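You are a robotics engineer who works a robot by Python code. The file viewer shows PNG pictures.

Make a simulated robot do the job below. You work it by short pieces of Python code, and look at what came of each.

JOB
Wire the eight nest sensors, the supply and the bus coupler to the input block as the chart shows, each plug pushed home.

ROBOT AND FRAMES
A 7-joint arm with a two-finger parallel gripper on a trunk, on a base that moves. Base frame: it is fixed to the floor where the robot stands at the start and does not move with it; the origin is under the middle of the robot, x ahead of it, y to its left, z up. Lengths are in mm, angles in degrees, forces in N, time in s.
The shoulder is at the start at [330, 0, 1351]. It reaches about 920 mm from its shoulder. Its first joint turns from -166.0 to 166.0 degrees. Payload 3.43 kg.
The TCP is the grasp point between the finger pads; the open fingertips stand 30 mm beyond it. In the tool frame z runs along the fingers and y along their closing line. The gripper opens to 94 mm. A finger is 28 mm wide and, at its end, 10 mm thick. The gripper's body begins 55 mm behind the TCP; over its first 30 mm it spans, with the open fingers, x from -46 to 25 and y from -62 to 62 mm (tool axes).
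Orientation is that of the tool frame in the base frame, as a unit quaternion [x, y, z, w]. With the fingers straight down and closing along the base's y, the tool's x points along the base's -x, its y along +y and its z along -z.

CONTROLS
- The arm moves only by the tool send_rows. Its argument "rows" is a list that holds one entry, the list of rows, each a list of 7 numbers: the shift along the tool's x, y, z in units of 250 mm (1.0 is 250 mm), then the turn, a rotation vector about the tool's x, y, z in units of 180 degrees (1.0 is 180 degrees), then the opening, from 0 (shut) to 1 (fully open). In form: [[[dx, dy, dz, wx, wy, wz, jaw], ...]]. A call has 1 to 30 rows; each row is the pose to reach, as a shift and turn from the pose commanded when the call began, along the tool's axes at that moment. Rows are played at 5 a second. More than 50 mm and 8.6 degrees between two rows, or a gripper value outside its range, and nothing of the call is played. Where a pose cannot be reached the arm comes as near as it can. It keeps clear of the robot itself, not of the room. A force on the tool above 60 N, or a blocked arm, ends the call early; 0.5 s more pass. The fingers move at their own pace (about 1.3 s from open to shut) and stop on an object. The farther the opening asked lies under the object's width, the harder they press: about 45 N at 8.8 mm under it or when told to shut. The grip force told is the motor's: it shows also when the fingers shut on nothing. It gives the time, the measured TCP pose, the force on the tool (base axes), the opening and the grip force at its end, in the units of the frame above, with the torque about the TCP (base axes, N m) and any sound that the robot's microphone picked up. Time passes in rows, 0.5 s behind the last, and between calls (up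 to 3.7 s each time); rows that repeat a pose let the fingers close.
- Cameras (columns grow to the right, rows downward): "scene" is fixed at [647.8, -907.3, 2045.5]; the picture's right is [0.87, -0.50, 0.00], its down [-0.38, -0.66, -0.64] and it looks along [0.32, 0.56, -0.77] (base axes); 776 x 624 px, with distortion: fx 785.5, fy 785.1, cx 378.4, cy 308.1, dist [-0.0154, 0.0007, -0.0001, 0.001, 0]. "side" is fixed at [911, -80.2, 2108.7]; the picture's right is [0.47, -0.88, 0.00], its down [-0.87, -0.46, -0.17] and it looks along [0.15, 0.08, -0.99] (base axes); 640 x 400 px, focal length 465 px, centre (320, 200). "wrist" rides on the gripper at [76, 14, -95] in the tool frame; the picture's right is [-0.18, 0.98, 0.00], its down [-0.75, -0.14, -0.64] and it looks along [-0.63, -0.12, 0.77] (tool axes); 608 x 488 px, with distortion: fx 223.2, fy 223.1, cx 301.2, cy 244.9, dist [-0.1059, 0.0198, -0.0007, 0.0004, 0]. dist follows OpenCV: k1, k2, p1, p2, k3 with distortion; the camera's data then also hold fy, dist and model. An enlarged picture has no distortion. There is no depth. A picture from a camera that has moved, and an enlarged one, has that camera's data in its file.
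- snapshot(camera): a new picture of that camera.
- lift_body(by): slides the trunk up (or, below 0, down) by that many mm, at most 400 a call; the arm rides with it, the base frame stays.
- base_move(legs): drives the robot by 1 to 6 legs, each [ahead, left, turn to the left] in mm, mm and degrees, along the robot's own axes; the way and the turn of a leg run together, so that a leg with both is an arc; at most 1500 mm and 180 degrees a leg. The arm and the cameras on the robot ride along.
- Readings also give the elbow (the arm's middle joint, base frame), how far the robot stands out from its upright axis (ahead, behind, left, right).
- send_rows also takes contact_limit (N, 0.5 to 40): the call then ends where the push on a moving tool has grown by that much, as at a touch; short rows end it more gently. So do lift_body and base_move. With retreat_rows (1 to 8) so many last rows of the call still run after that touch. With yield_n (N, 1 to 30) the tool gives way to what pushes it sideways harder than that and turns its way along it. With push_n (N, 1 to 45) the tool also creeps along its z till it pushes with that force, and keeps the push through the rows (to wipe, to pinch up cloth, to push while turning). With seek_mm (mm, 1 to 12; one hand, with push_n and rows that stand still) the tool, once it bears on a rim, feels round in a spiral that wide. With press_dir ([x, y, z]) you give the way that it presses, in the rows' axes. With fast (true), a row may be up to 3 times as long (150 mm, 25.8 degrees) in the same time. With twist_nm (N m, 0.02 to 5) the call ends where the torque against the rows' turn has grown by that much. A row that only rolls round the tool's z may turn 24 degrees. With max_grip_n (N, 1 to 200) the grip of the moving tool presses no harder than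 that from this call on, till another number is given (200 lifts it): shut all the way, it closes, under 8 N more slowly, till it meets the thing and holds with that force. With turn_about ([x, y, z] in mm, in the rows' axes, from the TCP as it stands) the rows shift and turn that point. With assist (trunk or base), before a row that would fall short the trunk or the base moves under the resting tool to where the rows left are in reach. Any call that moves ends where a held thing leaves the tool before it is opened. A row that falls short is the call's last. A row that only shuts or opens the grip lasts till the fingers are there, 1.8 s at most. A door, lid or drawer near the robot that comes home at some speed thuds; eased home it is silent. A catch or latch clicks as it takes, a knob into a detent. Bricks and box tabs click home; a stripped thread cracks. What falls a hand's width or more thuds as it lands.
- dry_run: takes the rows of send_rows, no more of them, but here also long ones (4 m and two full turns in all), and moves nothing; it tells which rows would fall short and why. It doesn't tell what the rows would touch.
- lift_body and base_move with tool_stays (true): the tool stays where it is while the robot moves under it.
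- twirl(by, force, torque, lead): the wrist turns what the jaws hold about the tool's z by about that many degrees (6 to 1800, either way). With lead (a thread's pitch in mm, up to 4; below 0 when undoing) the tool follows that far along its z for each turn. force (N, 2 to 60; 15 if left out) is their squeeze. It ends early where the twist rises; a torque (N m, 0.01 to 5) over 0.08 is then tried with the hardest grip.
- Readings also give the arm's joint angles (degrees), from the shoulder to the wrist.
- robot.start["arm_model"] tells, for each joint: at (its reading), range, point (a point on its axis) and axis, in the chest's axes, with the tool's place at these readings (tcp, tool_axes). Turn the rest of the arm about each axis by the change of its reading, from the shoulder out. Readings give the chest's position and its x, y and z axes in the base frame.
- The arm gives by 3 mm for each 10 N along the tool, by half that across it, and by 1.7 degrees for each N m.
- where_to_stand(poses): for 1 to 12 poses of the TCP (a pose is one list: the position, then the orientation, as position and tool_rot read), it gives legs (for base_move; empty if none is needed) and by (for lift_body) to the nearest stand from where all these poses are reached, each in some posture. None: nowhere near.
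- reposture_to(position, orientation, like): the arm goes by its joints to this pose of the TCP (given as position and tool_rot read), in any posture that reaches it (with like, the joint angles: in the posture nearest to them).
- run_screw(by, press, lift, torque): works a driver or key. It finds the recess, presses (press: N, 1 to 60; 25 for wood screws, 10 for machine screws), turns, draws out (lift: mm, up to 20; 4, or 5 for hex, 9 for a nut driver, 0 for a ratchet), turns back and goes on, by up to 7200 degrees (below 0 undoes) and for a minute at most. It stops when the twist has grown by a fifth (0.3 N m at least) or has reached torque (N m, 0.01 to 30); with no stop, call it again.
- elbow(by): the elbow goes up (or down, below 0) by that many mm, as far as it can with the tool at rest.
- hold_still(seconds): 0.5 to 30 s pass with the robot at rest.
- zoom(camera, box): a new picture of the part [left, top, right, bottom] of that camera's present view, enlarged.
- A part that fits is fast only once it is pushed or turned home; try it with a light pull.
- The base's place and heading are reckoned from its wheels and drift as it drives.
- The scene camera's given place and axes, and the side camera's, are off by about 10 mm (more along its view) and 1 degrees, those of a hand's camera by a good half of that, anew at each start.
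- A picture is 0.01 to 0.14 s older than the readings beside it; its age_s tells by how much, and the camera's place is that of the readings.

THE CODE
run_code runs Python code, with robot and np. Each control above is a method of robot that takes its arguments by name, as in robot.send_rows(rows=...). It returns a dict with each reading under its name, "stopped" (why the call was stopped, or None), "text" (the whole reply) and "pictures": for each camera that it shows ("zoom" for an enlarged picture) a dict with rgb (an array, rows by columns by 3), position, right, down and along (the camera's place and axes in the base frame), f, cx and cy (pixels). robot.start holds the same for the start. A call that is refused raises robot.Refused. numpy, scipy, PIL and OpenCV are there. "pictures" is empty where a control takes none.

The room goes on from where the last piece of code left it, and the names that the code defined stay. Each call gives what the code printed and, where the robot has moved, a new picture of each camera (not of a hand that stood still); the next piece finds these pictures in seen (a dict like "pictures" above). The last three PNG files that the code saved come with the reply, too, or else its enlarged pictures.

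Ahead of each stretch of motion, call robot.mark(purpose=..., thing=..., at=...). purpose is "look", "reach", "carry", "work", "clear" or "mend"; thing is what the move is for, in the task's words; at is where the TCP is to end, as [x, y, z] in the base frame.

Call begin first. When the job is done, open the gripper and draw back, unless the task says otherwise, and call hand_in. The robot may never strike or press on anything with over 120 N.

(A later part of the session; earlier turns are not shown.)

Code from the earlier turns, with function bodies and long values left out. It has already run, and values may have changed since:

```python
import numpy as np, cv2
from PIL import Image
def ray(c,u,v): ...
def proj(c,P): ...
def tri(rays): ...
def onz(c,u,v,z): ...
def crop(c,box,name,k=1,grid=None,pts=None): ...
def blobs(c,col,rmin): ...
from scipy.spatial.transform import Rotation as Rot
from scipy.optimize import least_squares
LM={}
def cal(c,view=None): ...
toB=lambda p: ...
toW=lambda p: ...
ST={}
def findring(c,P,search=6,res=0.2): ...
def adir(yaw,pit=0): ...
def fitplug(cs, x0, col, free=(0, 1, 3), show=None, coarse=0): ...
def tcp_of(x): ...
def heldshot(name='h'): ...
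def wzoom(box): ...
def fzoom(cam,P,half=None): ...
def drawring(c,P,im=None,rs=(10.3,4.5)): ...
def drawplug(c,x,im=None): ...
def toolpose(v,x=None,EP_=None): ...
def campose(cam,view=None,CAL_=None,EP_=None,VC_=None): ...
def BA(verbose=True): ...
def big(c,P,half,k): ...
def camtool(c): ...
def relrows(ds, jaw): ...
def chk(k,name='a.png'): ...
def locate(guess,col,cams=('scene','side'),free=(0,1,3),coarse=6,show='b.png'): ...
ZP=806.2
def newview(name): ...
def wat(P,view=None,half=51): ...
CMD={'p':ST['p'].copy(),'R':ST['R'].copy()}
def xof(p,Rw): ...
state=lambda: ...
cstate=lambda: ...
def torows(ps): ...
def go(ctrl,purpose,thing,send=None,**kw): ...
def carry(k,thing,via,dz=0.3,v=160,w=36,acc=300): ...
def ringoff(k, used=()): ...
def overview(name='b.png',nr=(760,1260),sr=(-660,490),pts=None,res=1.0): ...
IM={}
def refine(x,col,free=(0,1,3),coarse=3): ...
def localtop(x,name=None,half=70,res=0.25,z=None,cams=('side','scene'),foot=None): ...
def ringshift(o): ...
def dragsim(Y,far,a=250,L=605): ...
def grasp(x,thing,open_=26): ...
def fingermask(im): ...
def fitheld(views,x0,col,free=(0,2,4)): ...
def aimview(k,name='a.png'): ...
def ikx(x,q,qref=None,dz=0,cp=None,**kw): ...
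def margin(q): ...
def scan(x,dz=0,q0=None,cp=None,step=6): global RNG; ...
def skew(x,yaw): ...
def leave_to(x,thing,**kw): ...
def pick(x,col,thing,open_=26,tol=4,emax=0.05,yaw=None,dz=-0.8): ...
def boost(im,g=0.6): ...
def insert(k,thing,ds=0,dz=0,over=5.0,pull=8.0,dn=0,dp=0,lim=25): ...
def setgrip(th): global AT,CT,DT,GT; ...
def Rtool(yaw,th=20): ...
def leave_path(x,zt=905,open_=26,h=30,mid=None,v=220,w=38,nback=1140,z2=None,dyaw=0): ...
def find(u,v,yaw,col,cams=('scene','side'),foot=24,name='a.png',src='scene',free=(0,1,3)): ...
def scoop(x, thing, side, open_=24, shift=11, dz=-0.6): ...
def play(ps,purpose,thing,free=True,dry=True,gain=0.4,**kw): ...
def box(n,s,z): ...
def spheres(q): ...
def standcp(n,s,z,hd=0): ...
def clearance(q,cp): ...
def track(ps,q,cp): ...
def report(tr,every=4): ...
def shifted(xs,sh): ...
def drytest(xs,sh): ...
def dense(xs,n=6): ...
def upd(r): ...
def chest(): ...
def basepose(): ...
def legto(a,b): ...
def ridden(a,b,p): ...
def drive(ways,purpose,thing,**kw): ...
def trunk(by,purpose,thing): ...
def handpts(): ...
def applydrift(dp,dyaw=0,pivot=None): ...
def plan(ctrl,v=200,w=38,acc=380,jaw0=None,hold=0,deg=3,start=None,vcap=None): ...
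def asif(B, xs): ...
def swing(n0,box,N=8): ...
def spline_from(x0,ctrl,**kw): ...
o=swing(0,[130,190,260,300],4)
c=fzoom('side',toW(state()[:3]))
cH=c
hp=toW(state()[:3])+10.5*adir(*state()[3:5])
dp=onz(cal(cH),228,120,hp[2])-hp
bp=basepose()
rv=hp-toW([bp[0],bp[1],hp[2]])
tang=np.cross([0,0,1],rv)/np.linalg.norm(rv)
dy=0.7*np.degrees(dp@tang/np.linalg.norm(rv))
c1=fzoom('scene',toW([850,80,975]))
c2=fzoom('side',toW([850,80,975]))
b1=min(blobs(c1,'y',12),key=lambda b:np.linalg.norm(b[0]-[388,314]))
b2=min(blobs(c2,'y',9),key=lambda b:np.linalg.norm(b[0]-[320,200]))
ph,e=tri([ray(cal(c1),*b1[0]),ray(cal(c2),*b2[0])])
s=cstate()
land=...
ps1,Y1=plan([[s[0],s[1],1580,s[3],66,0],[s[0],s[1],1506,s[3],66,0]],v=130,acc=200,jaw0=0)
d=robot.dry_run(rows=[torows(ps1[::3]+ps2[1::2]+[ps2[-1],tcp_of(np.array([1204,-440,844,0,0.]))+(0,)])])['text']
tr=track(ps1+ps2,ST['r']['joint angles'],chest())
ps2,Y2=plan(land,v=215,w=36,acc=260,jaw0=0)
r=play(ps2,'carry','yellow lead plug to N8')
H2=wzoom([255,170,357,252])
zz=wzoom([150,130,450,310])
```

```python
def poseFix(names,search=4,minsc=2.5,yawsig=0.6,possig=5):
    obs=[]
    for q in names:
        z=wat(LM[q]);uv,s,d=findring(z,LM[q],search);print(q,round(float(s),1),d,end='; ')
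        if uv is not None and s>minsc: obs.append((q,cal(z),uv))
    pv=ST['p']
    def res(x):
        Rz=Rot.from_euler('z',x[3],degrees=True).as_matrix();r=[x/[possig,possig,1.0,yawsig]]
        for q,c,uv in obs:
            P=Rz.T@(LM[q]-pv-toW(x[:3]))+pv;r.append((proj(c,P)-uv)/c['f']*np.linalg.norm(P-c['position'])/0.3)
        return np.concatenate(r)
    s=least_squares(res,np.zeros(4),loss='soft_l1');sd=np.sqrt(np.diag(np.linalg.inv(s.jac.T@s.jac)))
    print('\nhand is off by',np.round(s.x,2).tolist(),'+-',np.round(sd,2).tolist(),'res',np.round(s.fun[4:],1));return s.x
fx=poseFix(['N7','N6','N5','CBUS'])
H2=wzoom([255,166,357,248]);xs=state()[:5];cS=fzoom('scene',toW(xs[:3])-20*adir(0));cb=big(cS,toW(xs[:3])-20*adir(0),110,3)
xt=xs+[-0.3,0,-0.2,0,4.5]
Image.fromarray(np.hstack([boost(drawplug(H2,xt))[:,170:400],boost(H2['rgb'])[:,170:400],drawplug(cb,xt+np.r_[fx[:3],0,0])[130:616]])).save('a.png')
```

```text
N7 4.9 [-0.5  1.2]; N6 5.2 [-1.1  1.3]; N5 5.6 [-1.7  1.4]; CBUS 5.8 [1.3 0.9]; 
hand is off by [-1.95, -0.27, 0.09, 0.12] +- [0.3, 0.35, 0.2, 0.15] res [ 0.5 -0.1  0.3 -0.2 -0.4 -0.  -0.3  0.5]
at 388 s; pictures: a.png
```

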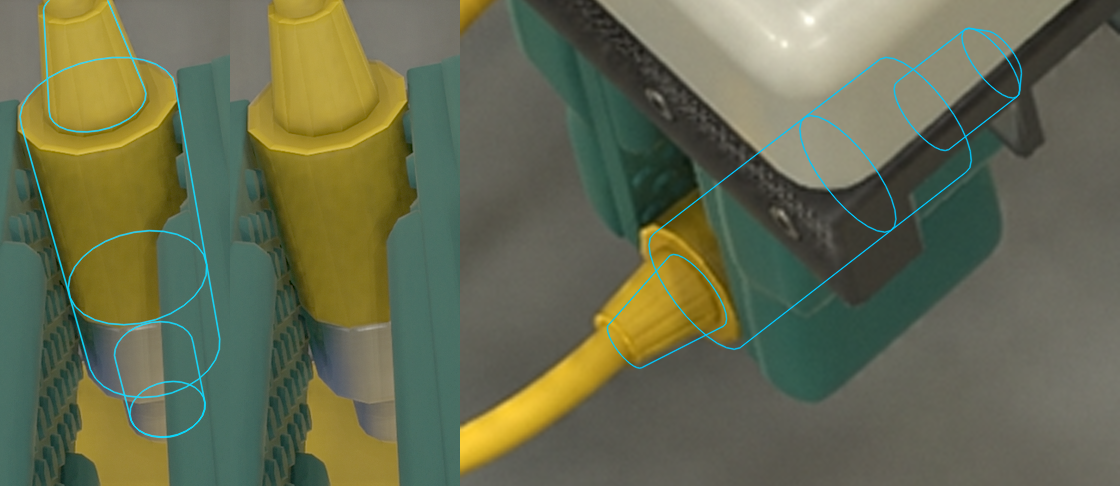

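```python
import inspect
print(state(), cstate(), fx)
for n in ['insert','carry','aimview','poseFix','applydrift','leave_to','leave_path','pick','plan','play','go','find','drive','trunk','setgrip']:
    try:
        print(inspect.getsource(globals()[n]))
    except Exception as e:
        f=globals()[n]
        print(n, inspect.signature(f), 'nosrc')
print(LM)
```

```text
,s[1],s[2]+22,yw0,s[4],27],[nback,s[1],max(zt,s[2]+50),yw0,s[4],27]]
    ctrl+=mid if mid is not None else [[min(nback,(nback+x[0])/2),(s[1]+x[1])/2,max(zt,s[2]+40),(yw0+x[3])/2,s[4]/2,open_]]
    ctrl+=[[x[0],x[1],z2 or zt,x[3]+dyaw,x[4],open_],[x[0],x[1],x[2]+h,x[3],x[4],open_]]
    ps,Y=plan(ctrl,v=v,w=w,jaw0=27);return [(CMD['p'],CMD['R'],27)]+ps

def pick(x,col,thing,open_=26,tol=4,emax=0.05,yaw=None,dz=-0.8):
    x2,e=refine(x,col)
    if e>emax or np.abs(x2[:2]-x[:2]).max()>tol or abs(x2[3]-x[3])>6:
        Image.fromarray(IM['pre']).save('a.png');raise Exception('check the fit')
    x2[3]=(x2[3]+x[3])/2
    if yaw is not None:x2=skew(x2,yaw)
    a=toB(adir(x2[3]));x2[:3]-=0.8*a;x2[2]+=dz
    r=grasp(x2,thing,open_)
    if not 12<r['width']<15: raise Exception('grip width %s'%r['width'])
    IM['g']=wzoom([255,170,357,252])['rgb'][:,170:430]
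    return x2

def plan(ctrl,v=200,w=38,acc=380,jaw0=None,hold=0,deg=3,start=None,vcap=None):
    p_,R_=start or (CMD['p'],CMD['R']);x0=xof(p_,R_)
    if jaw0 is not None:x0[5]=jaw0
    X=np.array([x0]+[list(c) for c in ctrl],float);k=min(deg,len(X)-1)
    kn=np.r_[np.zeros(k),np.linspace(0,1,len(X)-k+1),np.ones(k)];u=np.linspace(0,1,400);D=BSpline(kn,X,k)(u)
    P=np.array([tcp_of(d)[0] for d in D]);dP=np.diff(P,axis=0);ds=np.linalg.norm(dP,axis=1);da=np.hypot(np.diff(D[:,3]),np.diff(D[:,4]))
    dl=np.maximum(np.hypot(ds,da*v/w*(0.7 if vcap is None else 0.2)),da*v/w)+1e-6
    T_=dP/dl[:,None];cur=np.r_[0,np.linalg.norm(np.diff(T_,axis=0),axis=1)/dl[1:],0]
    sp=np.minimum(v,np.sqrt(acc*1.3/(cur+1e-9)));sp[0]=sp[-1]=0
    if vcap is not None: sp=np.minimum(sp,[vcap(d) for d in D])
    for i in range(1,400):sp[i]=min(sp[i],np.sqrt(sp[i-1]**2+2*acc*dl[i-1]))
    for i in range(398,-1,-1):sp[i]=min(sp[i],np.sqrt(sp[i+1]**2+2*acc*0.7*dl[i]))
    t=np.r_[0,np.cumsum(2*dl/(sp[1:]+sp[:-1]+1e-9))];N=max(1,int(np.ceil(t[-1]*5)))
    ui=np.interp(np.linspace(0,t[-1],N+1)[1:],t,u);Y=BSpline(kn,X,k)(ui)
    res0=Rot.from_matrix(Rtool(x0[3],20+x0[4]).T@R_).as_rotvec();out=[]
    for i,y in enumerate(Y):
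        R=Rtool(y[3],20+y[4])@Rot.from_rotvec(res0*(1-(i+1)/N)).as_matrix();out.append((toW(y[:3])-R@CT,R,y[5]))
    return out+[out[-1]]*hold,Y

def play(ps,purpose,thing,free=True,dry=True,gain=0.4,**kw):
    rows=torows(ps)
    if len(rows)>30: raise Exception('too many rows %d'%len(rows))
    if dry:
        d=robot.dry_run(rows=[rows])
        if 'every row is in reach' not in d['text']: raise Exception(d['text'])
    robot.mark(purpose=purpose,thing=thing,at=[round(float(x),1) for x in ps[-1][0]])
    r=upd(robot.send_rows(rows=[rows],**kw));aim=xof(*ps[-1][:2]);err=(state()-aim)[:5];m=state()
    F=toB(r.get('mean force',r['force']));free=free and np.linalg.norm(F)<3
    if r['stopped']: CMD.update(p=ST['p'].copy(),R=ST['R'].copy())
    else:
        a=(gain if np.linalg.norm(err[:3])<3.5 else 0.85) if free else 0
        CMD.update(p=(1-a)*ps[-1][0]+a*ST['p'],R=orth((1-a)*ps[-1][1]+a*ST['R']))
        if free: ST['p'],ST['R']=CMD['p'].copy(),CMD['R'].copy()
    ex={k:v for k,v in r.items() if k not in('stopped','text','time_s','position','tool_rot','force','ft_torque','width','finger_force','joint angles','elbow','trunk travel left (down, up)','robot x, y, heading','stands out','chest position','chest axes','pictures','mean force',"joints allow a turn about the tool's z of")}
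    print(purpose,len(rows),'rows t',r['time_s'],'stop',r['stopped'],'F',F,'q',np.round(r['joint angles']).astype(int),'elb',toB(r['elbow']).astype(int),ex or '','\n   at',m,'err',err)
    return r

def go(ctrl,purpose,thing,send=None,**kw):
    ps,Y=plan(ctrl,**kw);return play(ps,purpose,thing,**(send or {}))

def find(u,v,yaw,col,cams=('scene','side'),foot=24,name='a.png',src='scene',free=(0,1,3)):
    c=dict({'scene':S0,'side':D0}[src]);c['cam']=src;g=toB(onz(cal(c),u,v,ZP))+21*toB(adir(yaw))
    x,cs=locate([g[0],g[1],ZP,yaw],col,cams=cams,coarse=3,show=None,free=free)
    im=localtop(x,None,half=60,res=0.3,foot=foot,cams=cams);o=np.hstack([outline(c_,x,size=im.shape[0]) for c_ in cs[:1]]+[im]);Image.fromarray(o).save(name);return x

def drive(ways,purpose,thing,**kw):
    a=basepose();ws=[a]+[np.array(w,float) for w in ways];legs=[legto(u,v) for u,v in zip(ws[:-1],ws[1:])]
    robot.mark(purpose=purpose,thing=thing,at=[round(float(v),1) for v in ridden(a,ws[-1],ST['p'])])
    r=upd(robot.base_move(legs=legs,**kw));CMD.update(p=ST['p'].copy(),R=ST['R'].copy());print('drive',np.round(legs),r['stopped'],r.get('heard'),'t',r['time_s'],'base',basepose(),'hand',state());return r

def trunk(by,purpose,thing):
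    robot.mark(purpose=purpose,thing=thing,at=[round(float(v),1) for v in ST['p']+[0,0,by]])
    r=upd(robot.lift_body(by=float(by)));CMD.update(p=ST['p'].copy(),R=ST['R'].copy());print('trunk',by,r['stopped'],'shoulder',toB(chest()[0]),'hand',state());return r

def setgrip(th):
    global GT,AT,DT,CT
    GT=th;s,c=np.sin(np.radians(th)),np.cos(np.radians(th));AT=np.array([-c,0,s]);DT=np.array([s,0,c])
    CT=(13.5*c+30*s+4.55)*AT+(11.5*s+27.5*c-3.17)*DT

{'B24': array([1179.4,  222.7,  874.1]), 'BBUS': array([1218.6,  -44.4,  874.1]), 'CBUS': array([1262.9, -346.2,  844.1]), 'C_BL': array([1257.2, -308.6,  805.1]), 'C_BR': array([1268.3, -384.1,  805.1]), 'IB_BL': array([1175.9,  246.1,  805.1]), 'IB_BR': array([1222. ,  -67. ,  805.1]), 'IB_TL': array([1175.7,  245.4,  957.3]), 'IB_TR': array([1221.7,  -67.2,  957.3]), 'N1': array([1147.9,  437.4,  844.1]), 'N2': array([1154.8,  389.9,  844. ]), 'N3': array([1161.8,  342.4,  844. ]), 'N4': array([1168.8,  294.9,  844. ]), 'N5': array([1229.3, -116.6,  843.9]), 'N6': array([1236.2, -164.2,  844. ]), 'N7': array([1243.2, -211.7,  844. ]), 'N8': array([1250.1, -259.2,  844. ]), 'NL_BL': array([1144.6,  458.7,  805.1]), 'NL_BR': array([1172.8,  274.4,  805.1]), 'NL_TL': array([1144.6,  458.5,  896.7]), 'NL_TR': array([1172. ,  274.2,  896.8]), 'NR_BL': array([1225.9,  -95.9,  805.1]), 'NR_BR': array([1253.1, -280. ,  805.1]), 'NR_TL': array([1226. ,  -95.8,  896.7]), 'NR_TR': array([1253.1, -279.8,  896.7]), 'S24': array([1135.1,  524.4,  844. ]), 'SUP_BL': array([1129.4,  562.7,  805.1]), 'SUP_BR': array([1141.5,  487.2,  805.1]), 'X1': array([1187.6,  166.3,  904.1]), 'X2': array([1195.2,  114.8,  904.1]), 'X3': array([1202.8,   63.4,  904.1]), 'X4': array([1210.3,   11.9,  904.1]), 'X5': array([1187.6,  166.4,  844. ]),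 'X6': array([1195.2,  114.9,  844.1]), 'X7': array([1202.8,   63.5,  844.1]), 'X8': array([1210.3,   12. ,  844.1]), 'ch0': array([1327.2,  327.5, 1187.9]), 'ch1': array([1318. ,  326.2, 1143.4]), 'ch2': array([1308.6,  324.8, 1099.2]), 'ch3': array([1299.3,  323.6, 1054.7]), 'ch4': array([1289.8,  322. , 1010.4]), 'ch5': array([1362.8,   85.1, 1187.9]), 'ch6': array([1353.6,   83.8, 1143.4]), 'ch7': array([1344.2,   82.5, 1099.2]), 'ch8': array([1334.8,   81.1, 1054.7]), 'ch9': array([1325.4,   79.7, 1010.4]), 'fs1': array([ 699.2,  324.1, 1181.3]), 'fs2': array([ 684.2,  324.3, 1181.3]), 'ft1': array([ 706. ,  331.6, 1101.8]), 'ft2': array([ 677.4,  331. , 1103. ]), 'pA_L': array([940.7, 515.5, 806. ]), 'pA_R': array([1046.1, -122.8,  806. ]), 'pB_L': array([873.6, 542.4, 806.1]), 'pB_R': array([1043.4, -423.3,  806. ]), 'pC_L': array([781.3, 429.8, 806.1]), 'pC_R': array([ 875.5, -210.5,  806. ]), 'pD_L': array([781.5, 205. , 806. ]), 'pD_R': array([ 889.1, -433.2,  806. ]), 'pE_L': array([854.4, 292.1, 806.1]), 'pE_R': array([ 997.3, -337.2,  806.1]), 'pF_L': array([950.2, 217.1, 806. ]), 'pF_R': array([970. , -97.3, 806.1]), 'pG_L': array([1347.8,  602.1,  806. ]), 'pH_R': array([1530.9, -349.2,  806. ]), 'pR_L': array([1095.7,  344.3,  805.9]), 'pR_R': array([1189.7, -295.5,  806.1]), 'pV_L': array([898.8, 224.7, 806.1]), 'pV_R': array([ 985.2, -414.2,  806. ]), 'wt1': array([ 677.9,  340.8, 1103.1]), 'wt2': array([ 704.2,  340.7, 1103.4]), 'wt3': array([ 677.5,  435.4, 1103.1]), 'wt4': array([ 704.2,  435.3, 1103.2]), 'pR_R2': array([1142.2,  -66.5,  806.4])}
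at 388 s; pictures: none, as the robot has not moved
```

```python
print(state(), cstate(), fx)
```

```text
[1146.9 -440.   849.9    0.1    0.1   13.2] [1146.9 -440.   849.9    0.1    0.1   13.2] [-1.9 -0.3  0.1  0.1]
at 388 s; pictures: none, as the robot has not moved
```

```python
applydrift(toW([fx[0],fx[1],0]),fx[3])
b=toB(LM['N8']);print(b,state())
r=go([[b[0]-38,b[1],b[2]+1.5,0,-3,0],[b[0]-20,b[1],b[2]+0.3,0,-4,0]],'carry','plug of lead N8-X4 to socket N8',jaw0=0,v=100,w=30,acc=200,hold=1)
t=aimview('N8')
```

```text
[1198.5 -440.1  844. ] [1144.9 -440.2  849.9    0.2    0.1   13.2]
carry 6 rows t 389.0 stop None F [0.4 0.4 0. ] q [ 14  65  84  70 -59 -80 -36] elb [ 870 -219 1116]  
   at [1178.3 -439.6  844.2   -0.2   -3.9   13.2] err [-0.2  0.5 -0.1 -0.2  0.1]
rings [] shift [0. 0. 0.]
at 389 s; pictures: scene, wrist, side, a.png
```

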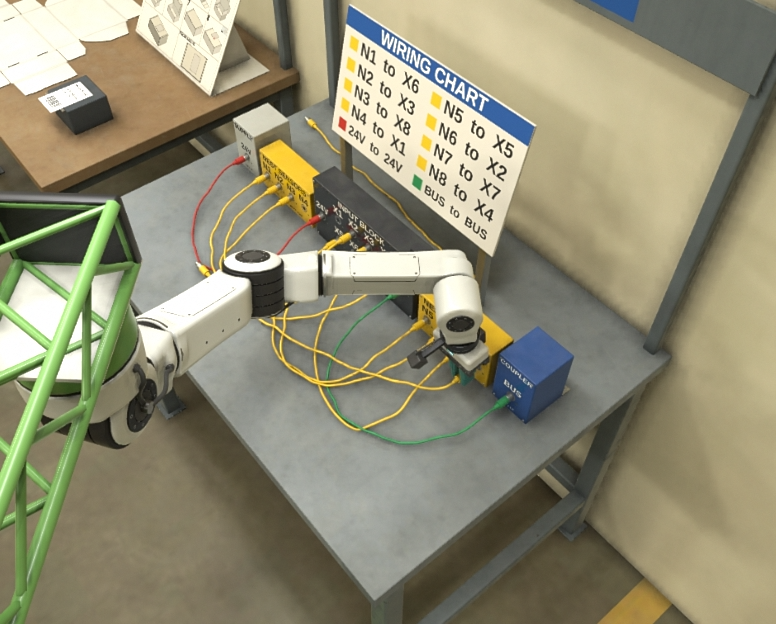

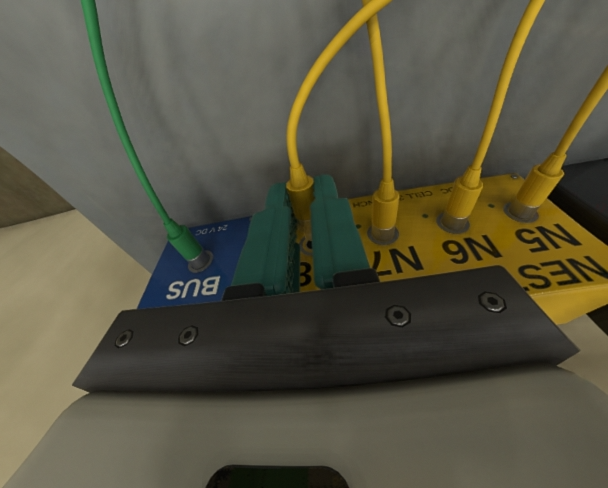

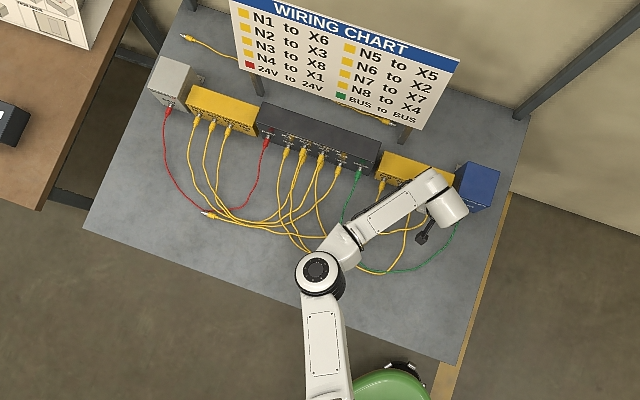

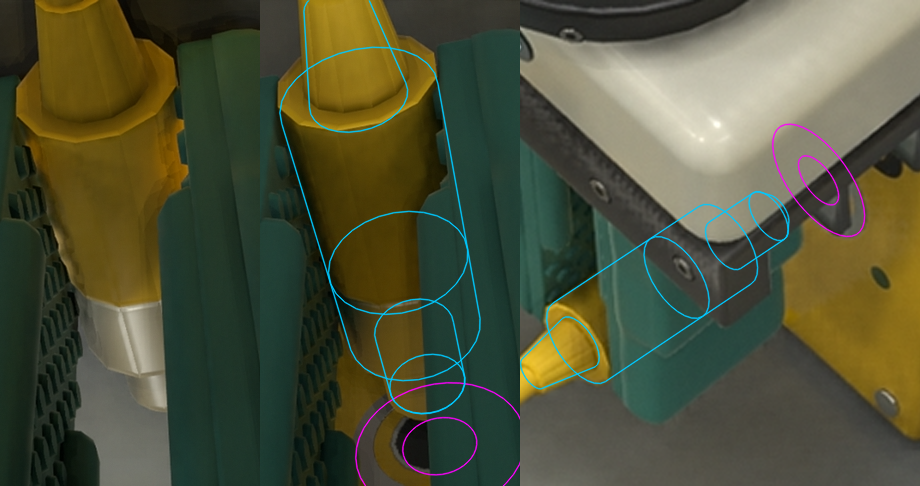

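```python
ok=insert('N8','plug of lead N8-X4 into socket N8');print(ok)
a,b_=chk('N8')
```

```text
work 11 rows t 391.6 stop None F [-15.9   1.1   2. ] q [ 18  65  82  64 -60 -79 -33] elb [ 882 -236 1119] {'heard': 'snap'} 
   at [1197.6 -439.4  843.1   -0.2   -4.9   13.2] err [-5.9  0.6 -0.9 -0.1 -0.9]
work 5 rows t 392.7 stop None F [ 2.7 -0.3 -3. ] q [ 17  65  82  65 -59 -78 -33] elb [ 881 -233 1113]  
   at [1197.5 -439.6  842.8   -0.2   -3.9   13.2] err [ 2.   0.5 -1.2 -0.2  0.1]
   gave 0.1 short of face 1.0
True
at 393 s; pictures: scene, wrist, side, a.png
```

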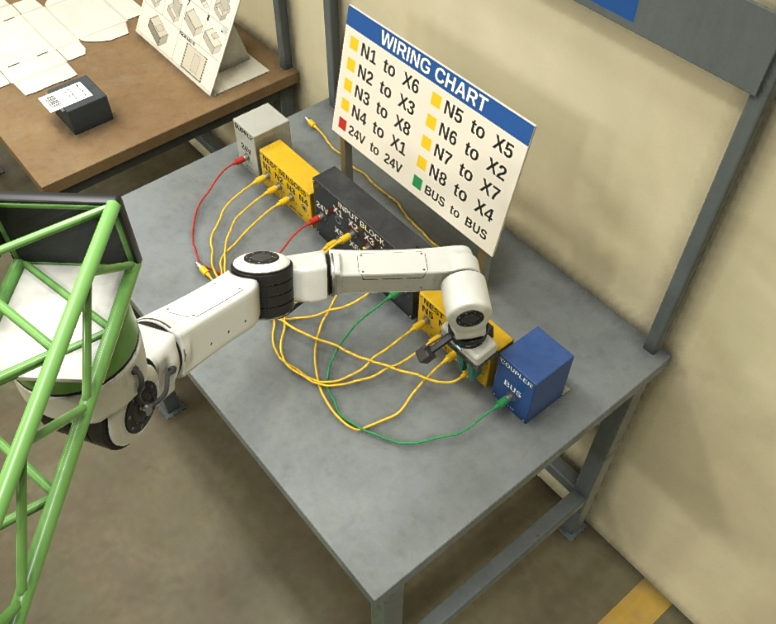

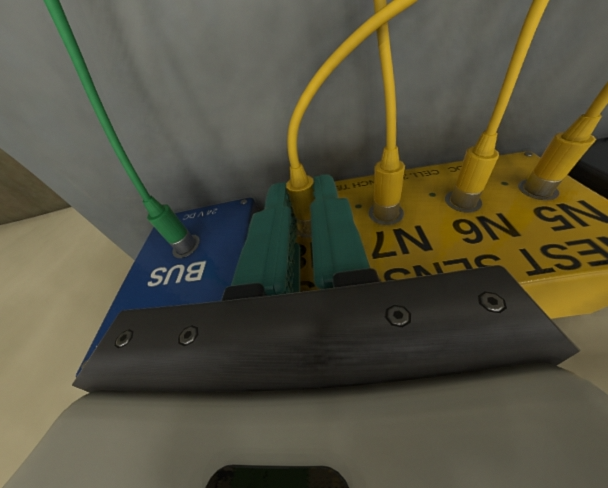

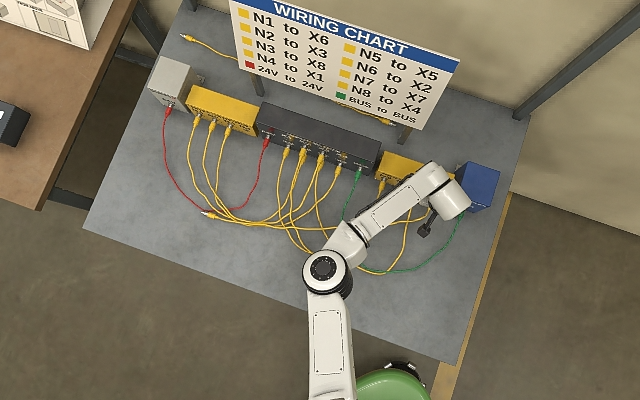

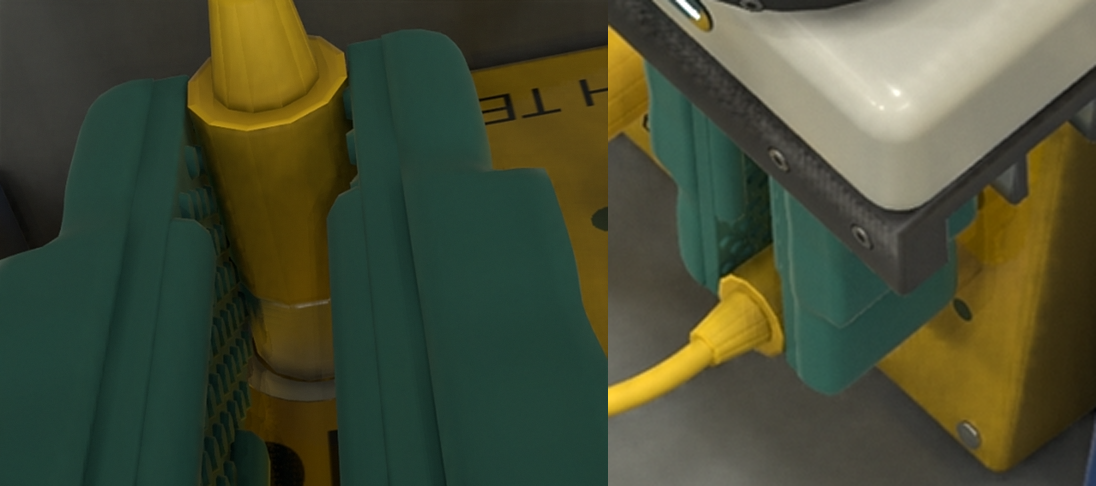

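```python
z1=robot.zoom(camera='side',box=[170,175,290,250])['pictures']['zoom']
z2=robot.zoom(camera='scene',box=[170,225,280,313])['pictures']['zoom']
print(z1['rgb'].shape,z2['rgb'].shape)
Image.fromarray(z1['rgb']).save('a.png');Image.fromarray(z2['rgb']).save('b.png')
import inspect
```

```text
(400, 640, 3) (628, 776, 3)
at 393 s; pictures: a.png, b.png
```

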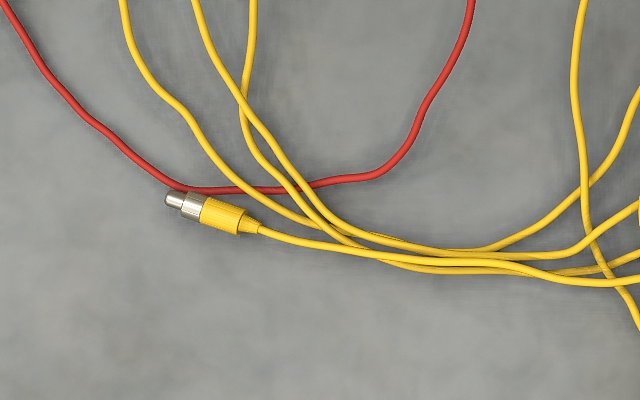

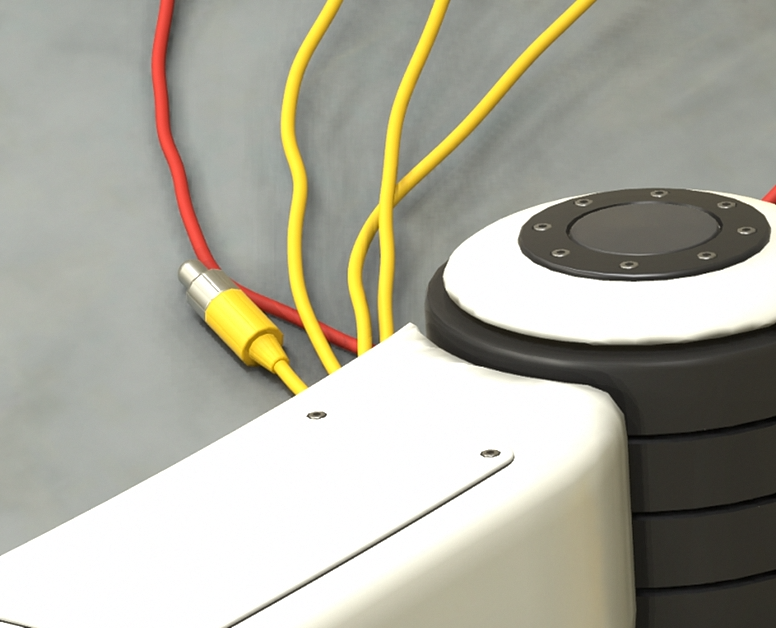

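```python
xH=find(210.5,214.5,88,'y',src='side');print(xH)
im=localtop(xH,'b.png',half=90,res=0.3,foot=22,cams=('side','scene'))
```

```text
plug [939.8 152.6 806.2  90.1   0. ] 0.0326
[939.8 152.6 806.2  90.1   0. ]
at 393 s; pictures: a.png, b.png
```

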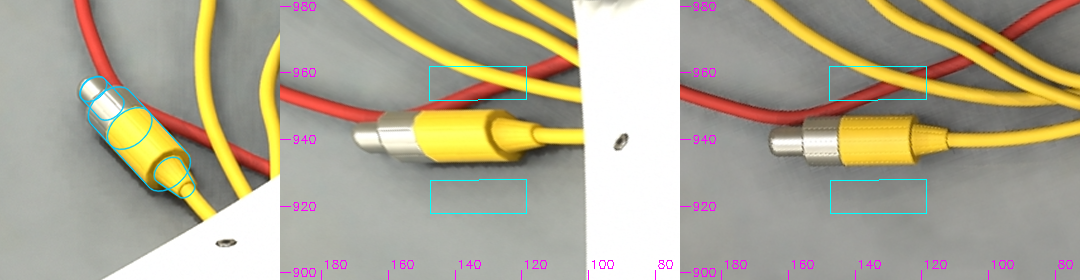

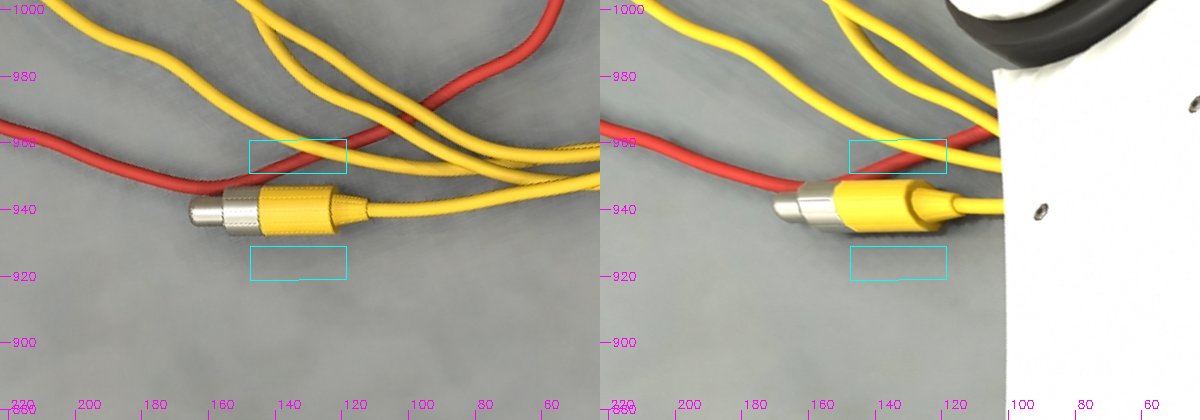

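```python
ps=leave_path(xH,zt=925,open_=24,h=32,mid=[[1070,-330,935,15,0,24],[965,-20,925,68,0,24]],nback=1135,z2=895)
print(len(ps))
d=robot.dry_run(rows=[torows(ps)]);print(d['text'])
print(ST.keys())
```

```text
24
every row is in reach
dict_keys(['r', 'p', 'R', 'w', 'pr', 'Rr'])
at 393 s; pictures: scene, wrist, side
```

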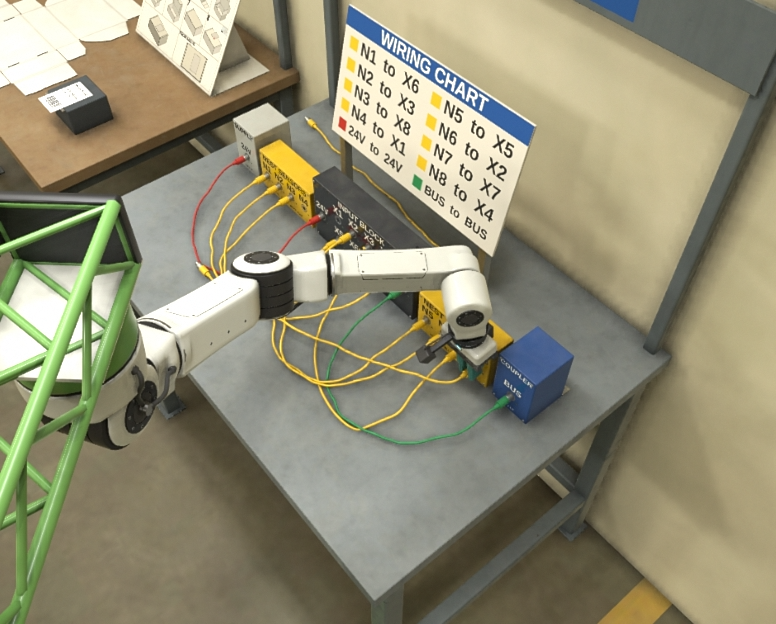

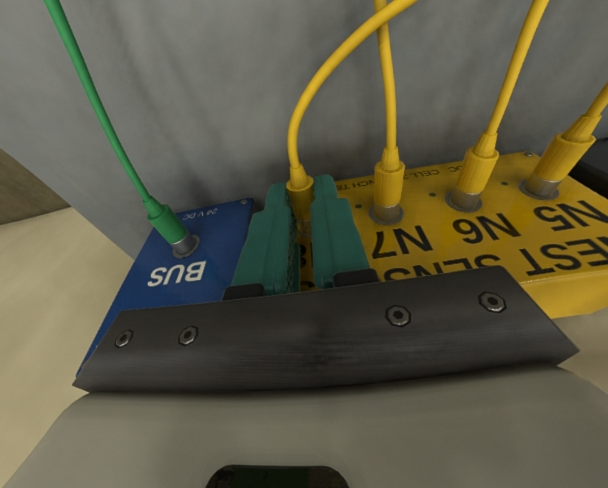

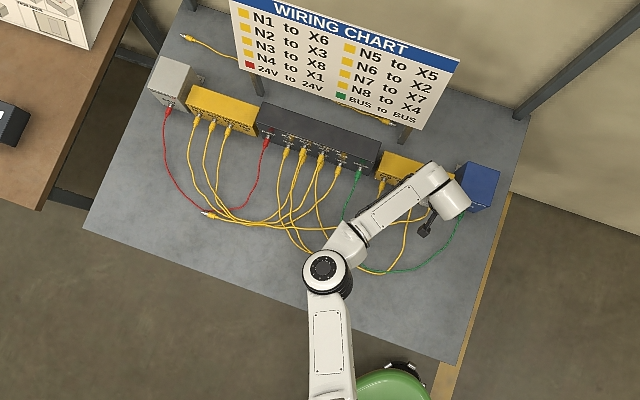

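```python
q0=ST['r']['joint angles'];tr=track(ps,q0,chest());report(tr)
b=toB(LM['X4']);print(b)
x1=xH.copy();x1[0]-=14
ps2,Y=plan([[x1[0],x1[1]-3,860,88,0,0],[945,70,905,66,0,0],[1020,-100,915,22,0,0],[1110,b[1],b[2]+3,2,0,0],[b[0]-55,b[1],b[2]+1,0,0,0]],v=160,w=34,acc=270,start=tcp_of(x1),jaw0=0)
print(len(ps2));report(track(ps2,tr[-1][0],chest()))
print(np.round([xof(p,R)[:5] for p,R,_ in ps]))
```

```text
0 [ 17  65  82  65 -59 -78 -34] m 37 e 0.0 (14, 'grip', 'coupler')
   4 [  5  68  84  89 -60 -89 -46] m 26 e 0.0 (110, 'grip', 'coupler')
   8 [-17  67  86 106 -58 -94 -60] m 21 e 0.0 (152, 'box', 'input')
   12 [-33  66  86 105 -56 -95 -66] m 20 e 0.0 (178, 'grip', 'input')
   16 [-42  66  83  92 -54 -93 -67] m 22 e 0.0 (195, 'grip', 'input')
   20 [-39  66  78  66 -52 -85 -64] m 30 e 0.0 (201, 'grip', 'input')
   23 [-37  64  78  58 -50 -80 -63] m 35 e 0.0 (204, 'grip', 'input')
   min margin 20 max e 0.0 min clear (14, 'grip', 'coupler')
[1198.9 -166.1  904.1]
21
   0 [-39  62  79  58 -49 -77 -62] m 38 e 0.0 (215, 'grip', 'nestL')
   4 [-44  65  81  76 -53 -85 -57] m 30 e 0.0 (214, 'grip', 'input')
   8 [-45  66  85  90 -57 -86 -47] m 29 e 0.0 (205, 'grip', 'input')
   12 [-38  67  86  95 -60 -84 -34] m 31 e 0.0 (176, 'box', 'input')
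   16 [-25  68  86  87 -64 -80 -19] m 35 e 0.0 (106, 'box', 'input')
   20 [-17  69  84  77 -66 -78 -10] m 37 e 0.0 (64, 'box', 'input')
   min margin 29 max e 0.0 min clear (64, 'box', 'input')
[[1195. -440.  844.   -0.   -4.]
 [1193. -440.  851.   -0.   -4.]
 [1183. -439.  869.    0.   -4.]
 [1160. -434.  894.    1.   -4.]
 [1131. -416.  916.    3.   -3.]
 [1107. -387.  927.    7.   -2.]
 [1088. -353.  930.   12.   -1.]
 [1072. -318.  932.   18.   -1.]
 [1058. -283.  932.   23.   -1.]
 [1045. -248.  931.   29.   -0.]
 [1032. -213.  930.   35.   -0.]
 [1020. -178.  929.   41.   -0.]
 [1009. -142.  927.   47.   -0.]
 [ 998. -107.  925.   52.   -0.]
 [ 987.  -71.  923.   58.   -0.]
 [ 978.  -35.  920.   64.   -0.]
 [ 969.    1.  916.   69.   -0.]
 [ 961.   37.  911.   74.   -0.]
 [ 954.   74.  904.   79.   -0.]
 [ 947.  109.  892.   84.   -0.]
 [ 943.  135.  876.   88.   -0.]
 [ 940.  149.  857.   90.   -0.]
 [ 940.  152.  843.   90.   -0.]
 [ 940.  153.  838.   90.    0.]]
at 393 s; pictures: none, as the robot has not moved
```

```python
r=play(ps,'reach','free plug of lead N8-X4')
x2,e=refine(xH,'y')
z=wat(toW(x2[:3])-20*adir(x2[3]))
Image.fromarray(np.hstack([IM['pre'],z['rgb'][:486]])).save('a.png')
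im=localtop(xH,'b.png',half=70,res=0.3,foot=24,cams=('side','scene'))
```

```text
reach 24 rows t 398.8 stop None F [-0.2 -0.2 -0.6] q [-37  64  78  58 -50 -80 -62] elb [ 634  -45 1118]  
   at [938.7 153.3 838.9  89.9  -0.1  24.3] err [-1.1  0.7  0.7 -0.2 -0.1]
refined [934.7 149.9 806.2  90.9   0. ] moved [-5.1 -2.6  0.   0.8] cost 0.021
at 399 s; pictures: scene, wrist, side, a.png, b.png
```

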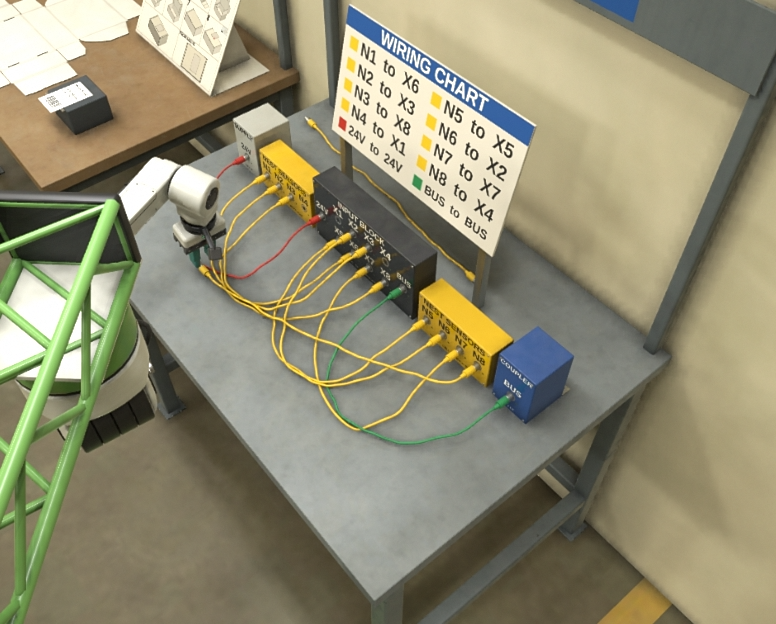

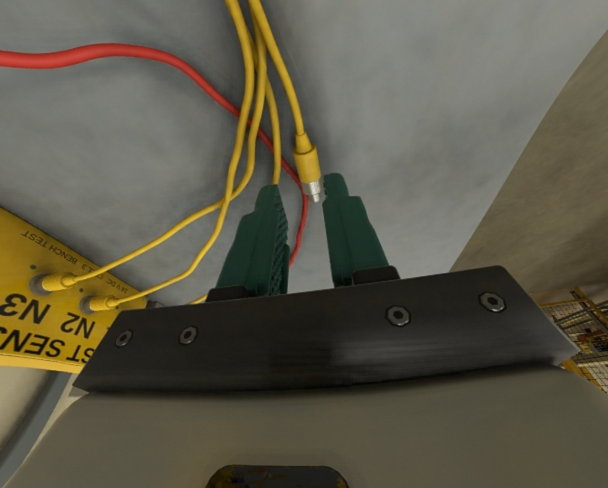

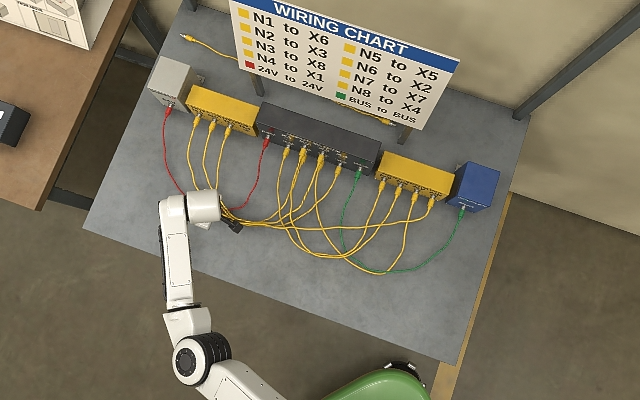

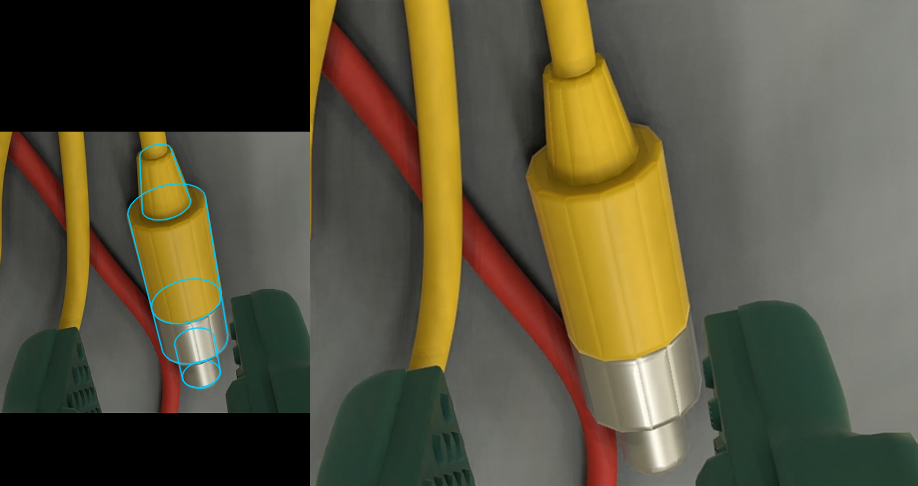

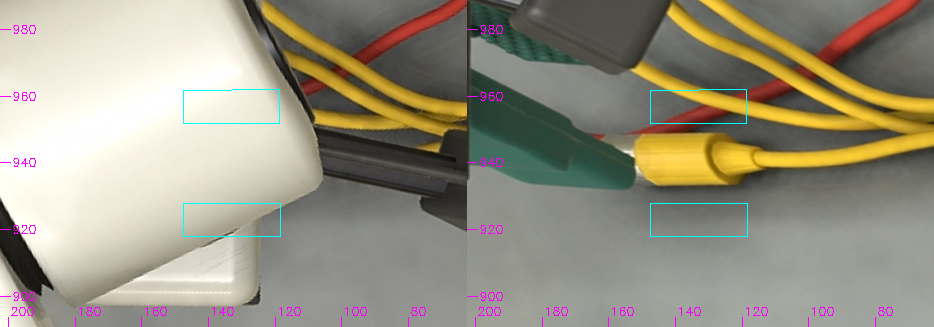

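```python
applydrift(np.zeros(3),-0.49,pivot=LM['N8'].copy())
x2,e=refine(xH,'y');print(state())
x=np.array([x2[0],x2[1]-0.8,ZP,90.3,0]);d=np.array([-1,0,0,0,0.]);up=np.array([0,0,1,0,0.])
c=[x+2*d+20*up,x+2*d+7.5*up,x+3*d+6.3*up,x+12*d+5.8*up,x+14*d+5*up,x+14*d-0.2*up]
ps,Y=plan([list(v)+[24] for v in c],v=70,acc=110,hold=1,jaw0=24,deg=2);print(np.round(Y[:,:3]-x[:3],1))
r=play(ps,'reach','free plug of lead N8-X4',gain=0.25)
xg=x+11*d;x3,e=refine(xg,'y')
z=wzoom([255,170,357,252]);Image.fromarray(np.hstack([IM['pre'],z['rgb'][:486]])).save('a.png')
im=localtop(xg,'b.png',half=70,res=0.2,foot=None,cams=('scene',))
```

```text
refined [939.7 152.  806.2  90.4   0. ] moved [-0.1 -0.5  0.   0.3] cost 0.0219
[944.5 155.1 838.5  89.5  -0.   24.3]
[[  3.7   3.3  30.4]
 [  0.9   1.7  24.7]
 [ -1.8   0.1  16.3]
 [ -2.1   0.   10.1]
 [ -2.4   0.    7. ]
 [ -5.6   0.    6.2]
 [-10.9  -0.    5.8]
 [-13.4  -0.    5. ]
 [-14.    0.    1.3]
 [-14.    0.   -0.2]]
reach 11 rows t 401.1 stop None F [0.3 0.9 0. ] q [-40  61  78  59 -48 -78 -63] elb [ 620  -51 1097]  
   at [926.5 152.7 807.6  90.3  -0.1  24.3] err [ 0.7  1.5  1.6 -0.  -0.1]
refined [926.1 143.1 806.2 100.1   0. ] moved [-2.6 -8.1  0.   9.8] cost 0.0133
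at 401 s; pictures: scene, wrist, side, a.png, b.png
```

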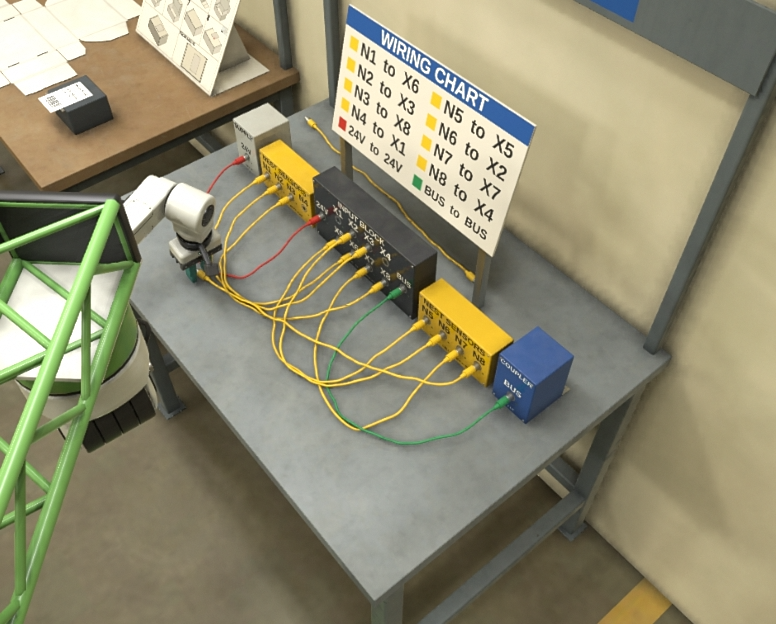

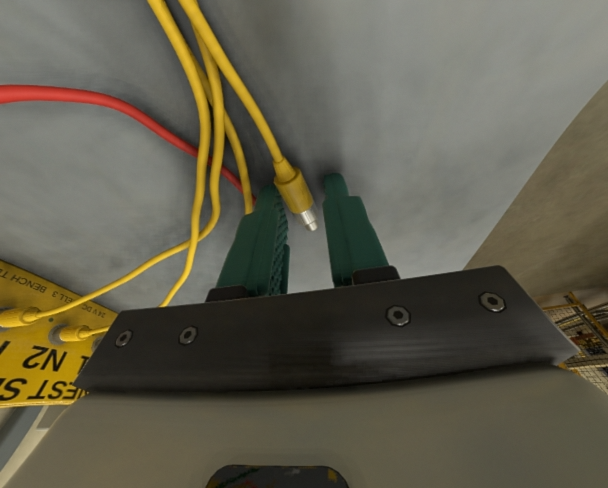

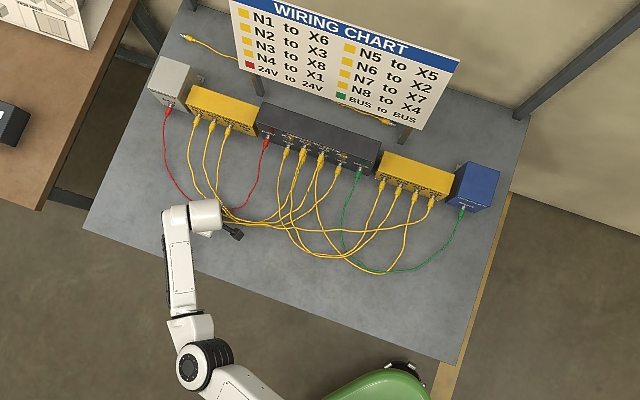

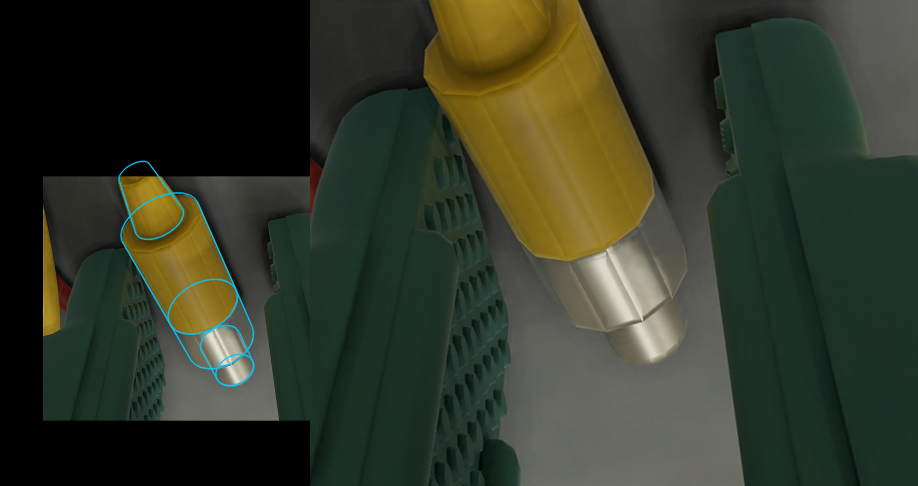

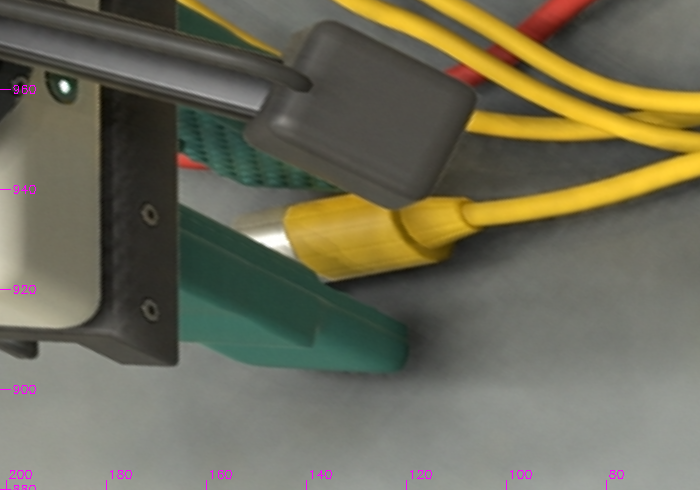

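```python
xg=skew(x3,95.0);xg[0]-=2.5;xg[:3]-=1.2*toB(adir(95));xg[2]=ZP-0.5;print(xg)
s=cstate()
ps,Y=plan([[ (s[0]+xg[0])/2+0.5,s[1]+0.6*(xg[1]-s[1]),s[2],93,0,24],list(xg[:5])+[24]],v=60,acc=120,hold=1,jaw0=24);ps.append((ps[-1][0],ps[-1][1],0))
r=play(ps,'reach','free plug of lead N8-X4',gain=0.25)
z=wzoom([255,170,357,252]);xs=state()
xf,e=fitplug([z],list(xs[:5]),'y',free=(0,1,3),coarse=3);print(xf-xs[:5],e)
Image.fromarray(np.hstack([z['rgb'][:,170:430],drawplug(z,xs)[:,170:430],drawplug(z,xf)[:,170:430]])).save('a.png')
```

```text
[925.8 142.2 805.7  95.    0. ]
reach 6 rows t 403.1 stop None F [ 0.  -0.3  0. ] q [-39  60  78  61 -46 -80 -69] elb [ 619  -55 1095]  
   at [927.4 142.4 807.5  95.    0.1  13.5] err [1.7 0.2 1.8 0.  0.1]
[ 1.6  1.7  0.  -3.2  0. ] 0.07933801412582397
at 403 s; pictures: scene, wrist, side, a.png
```

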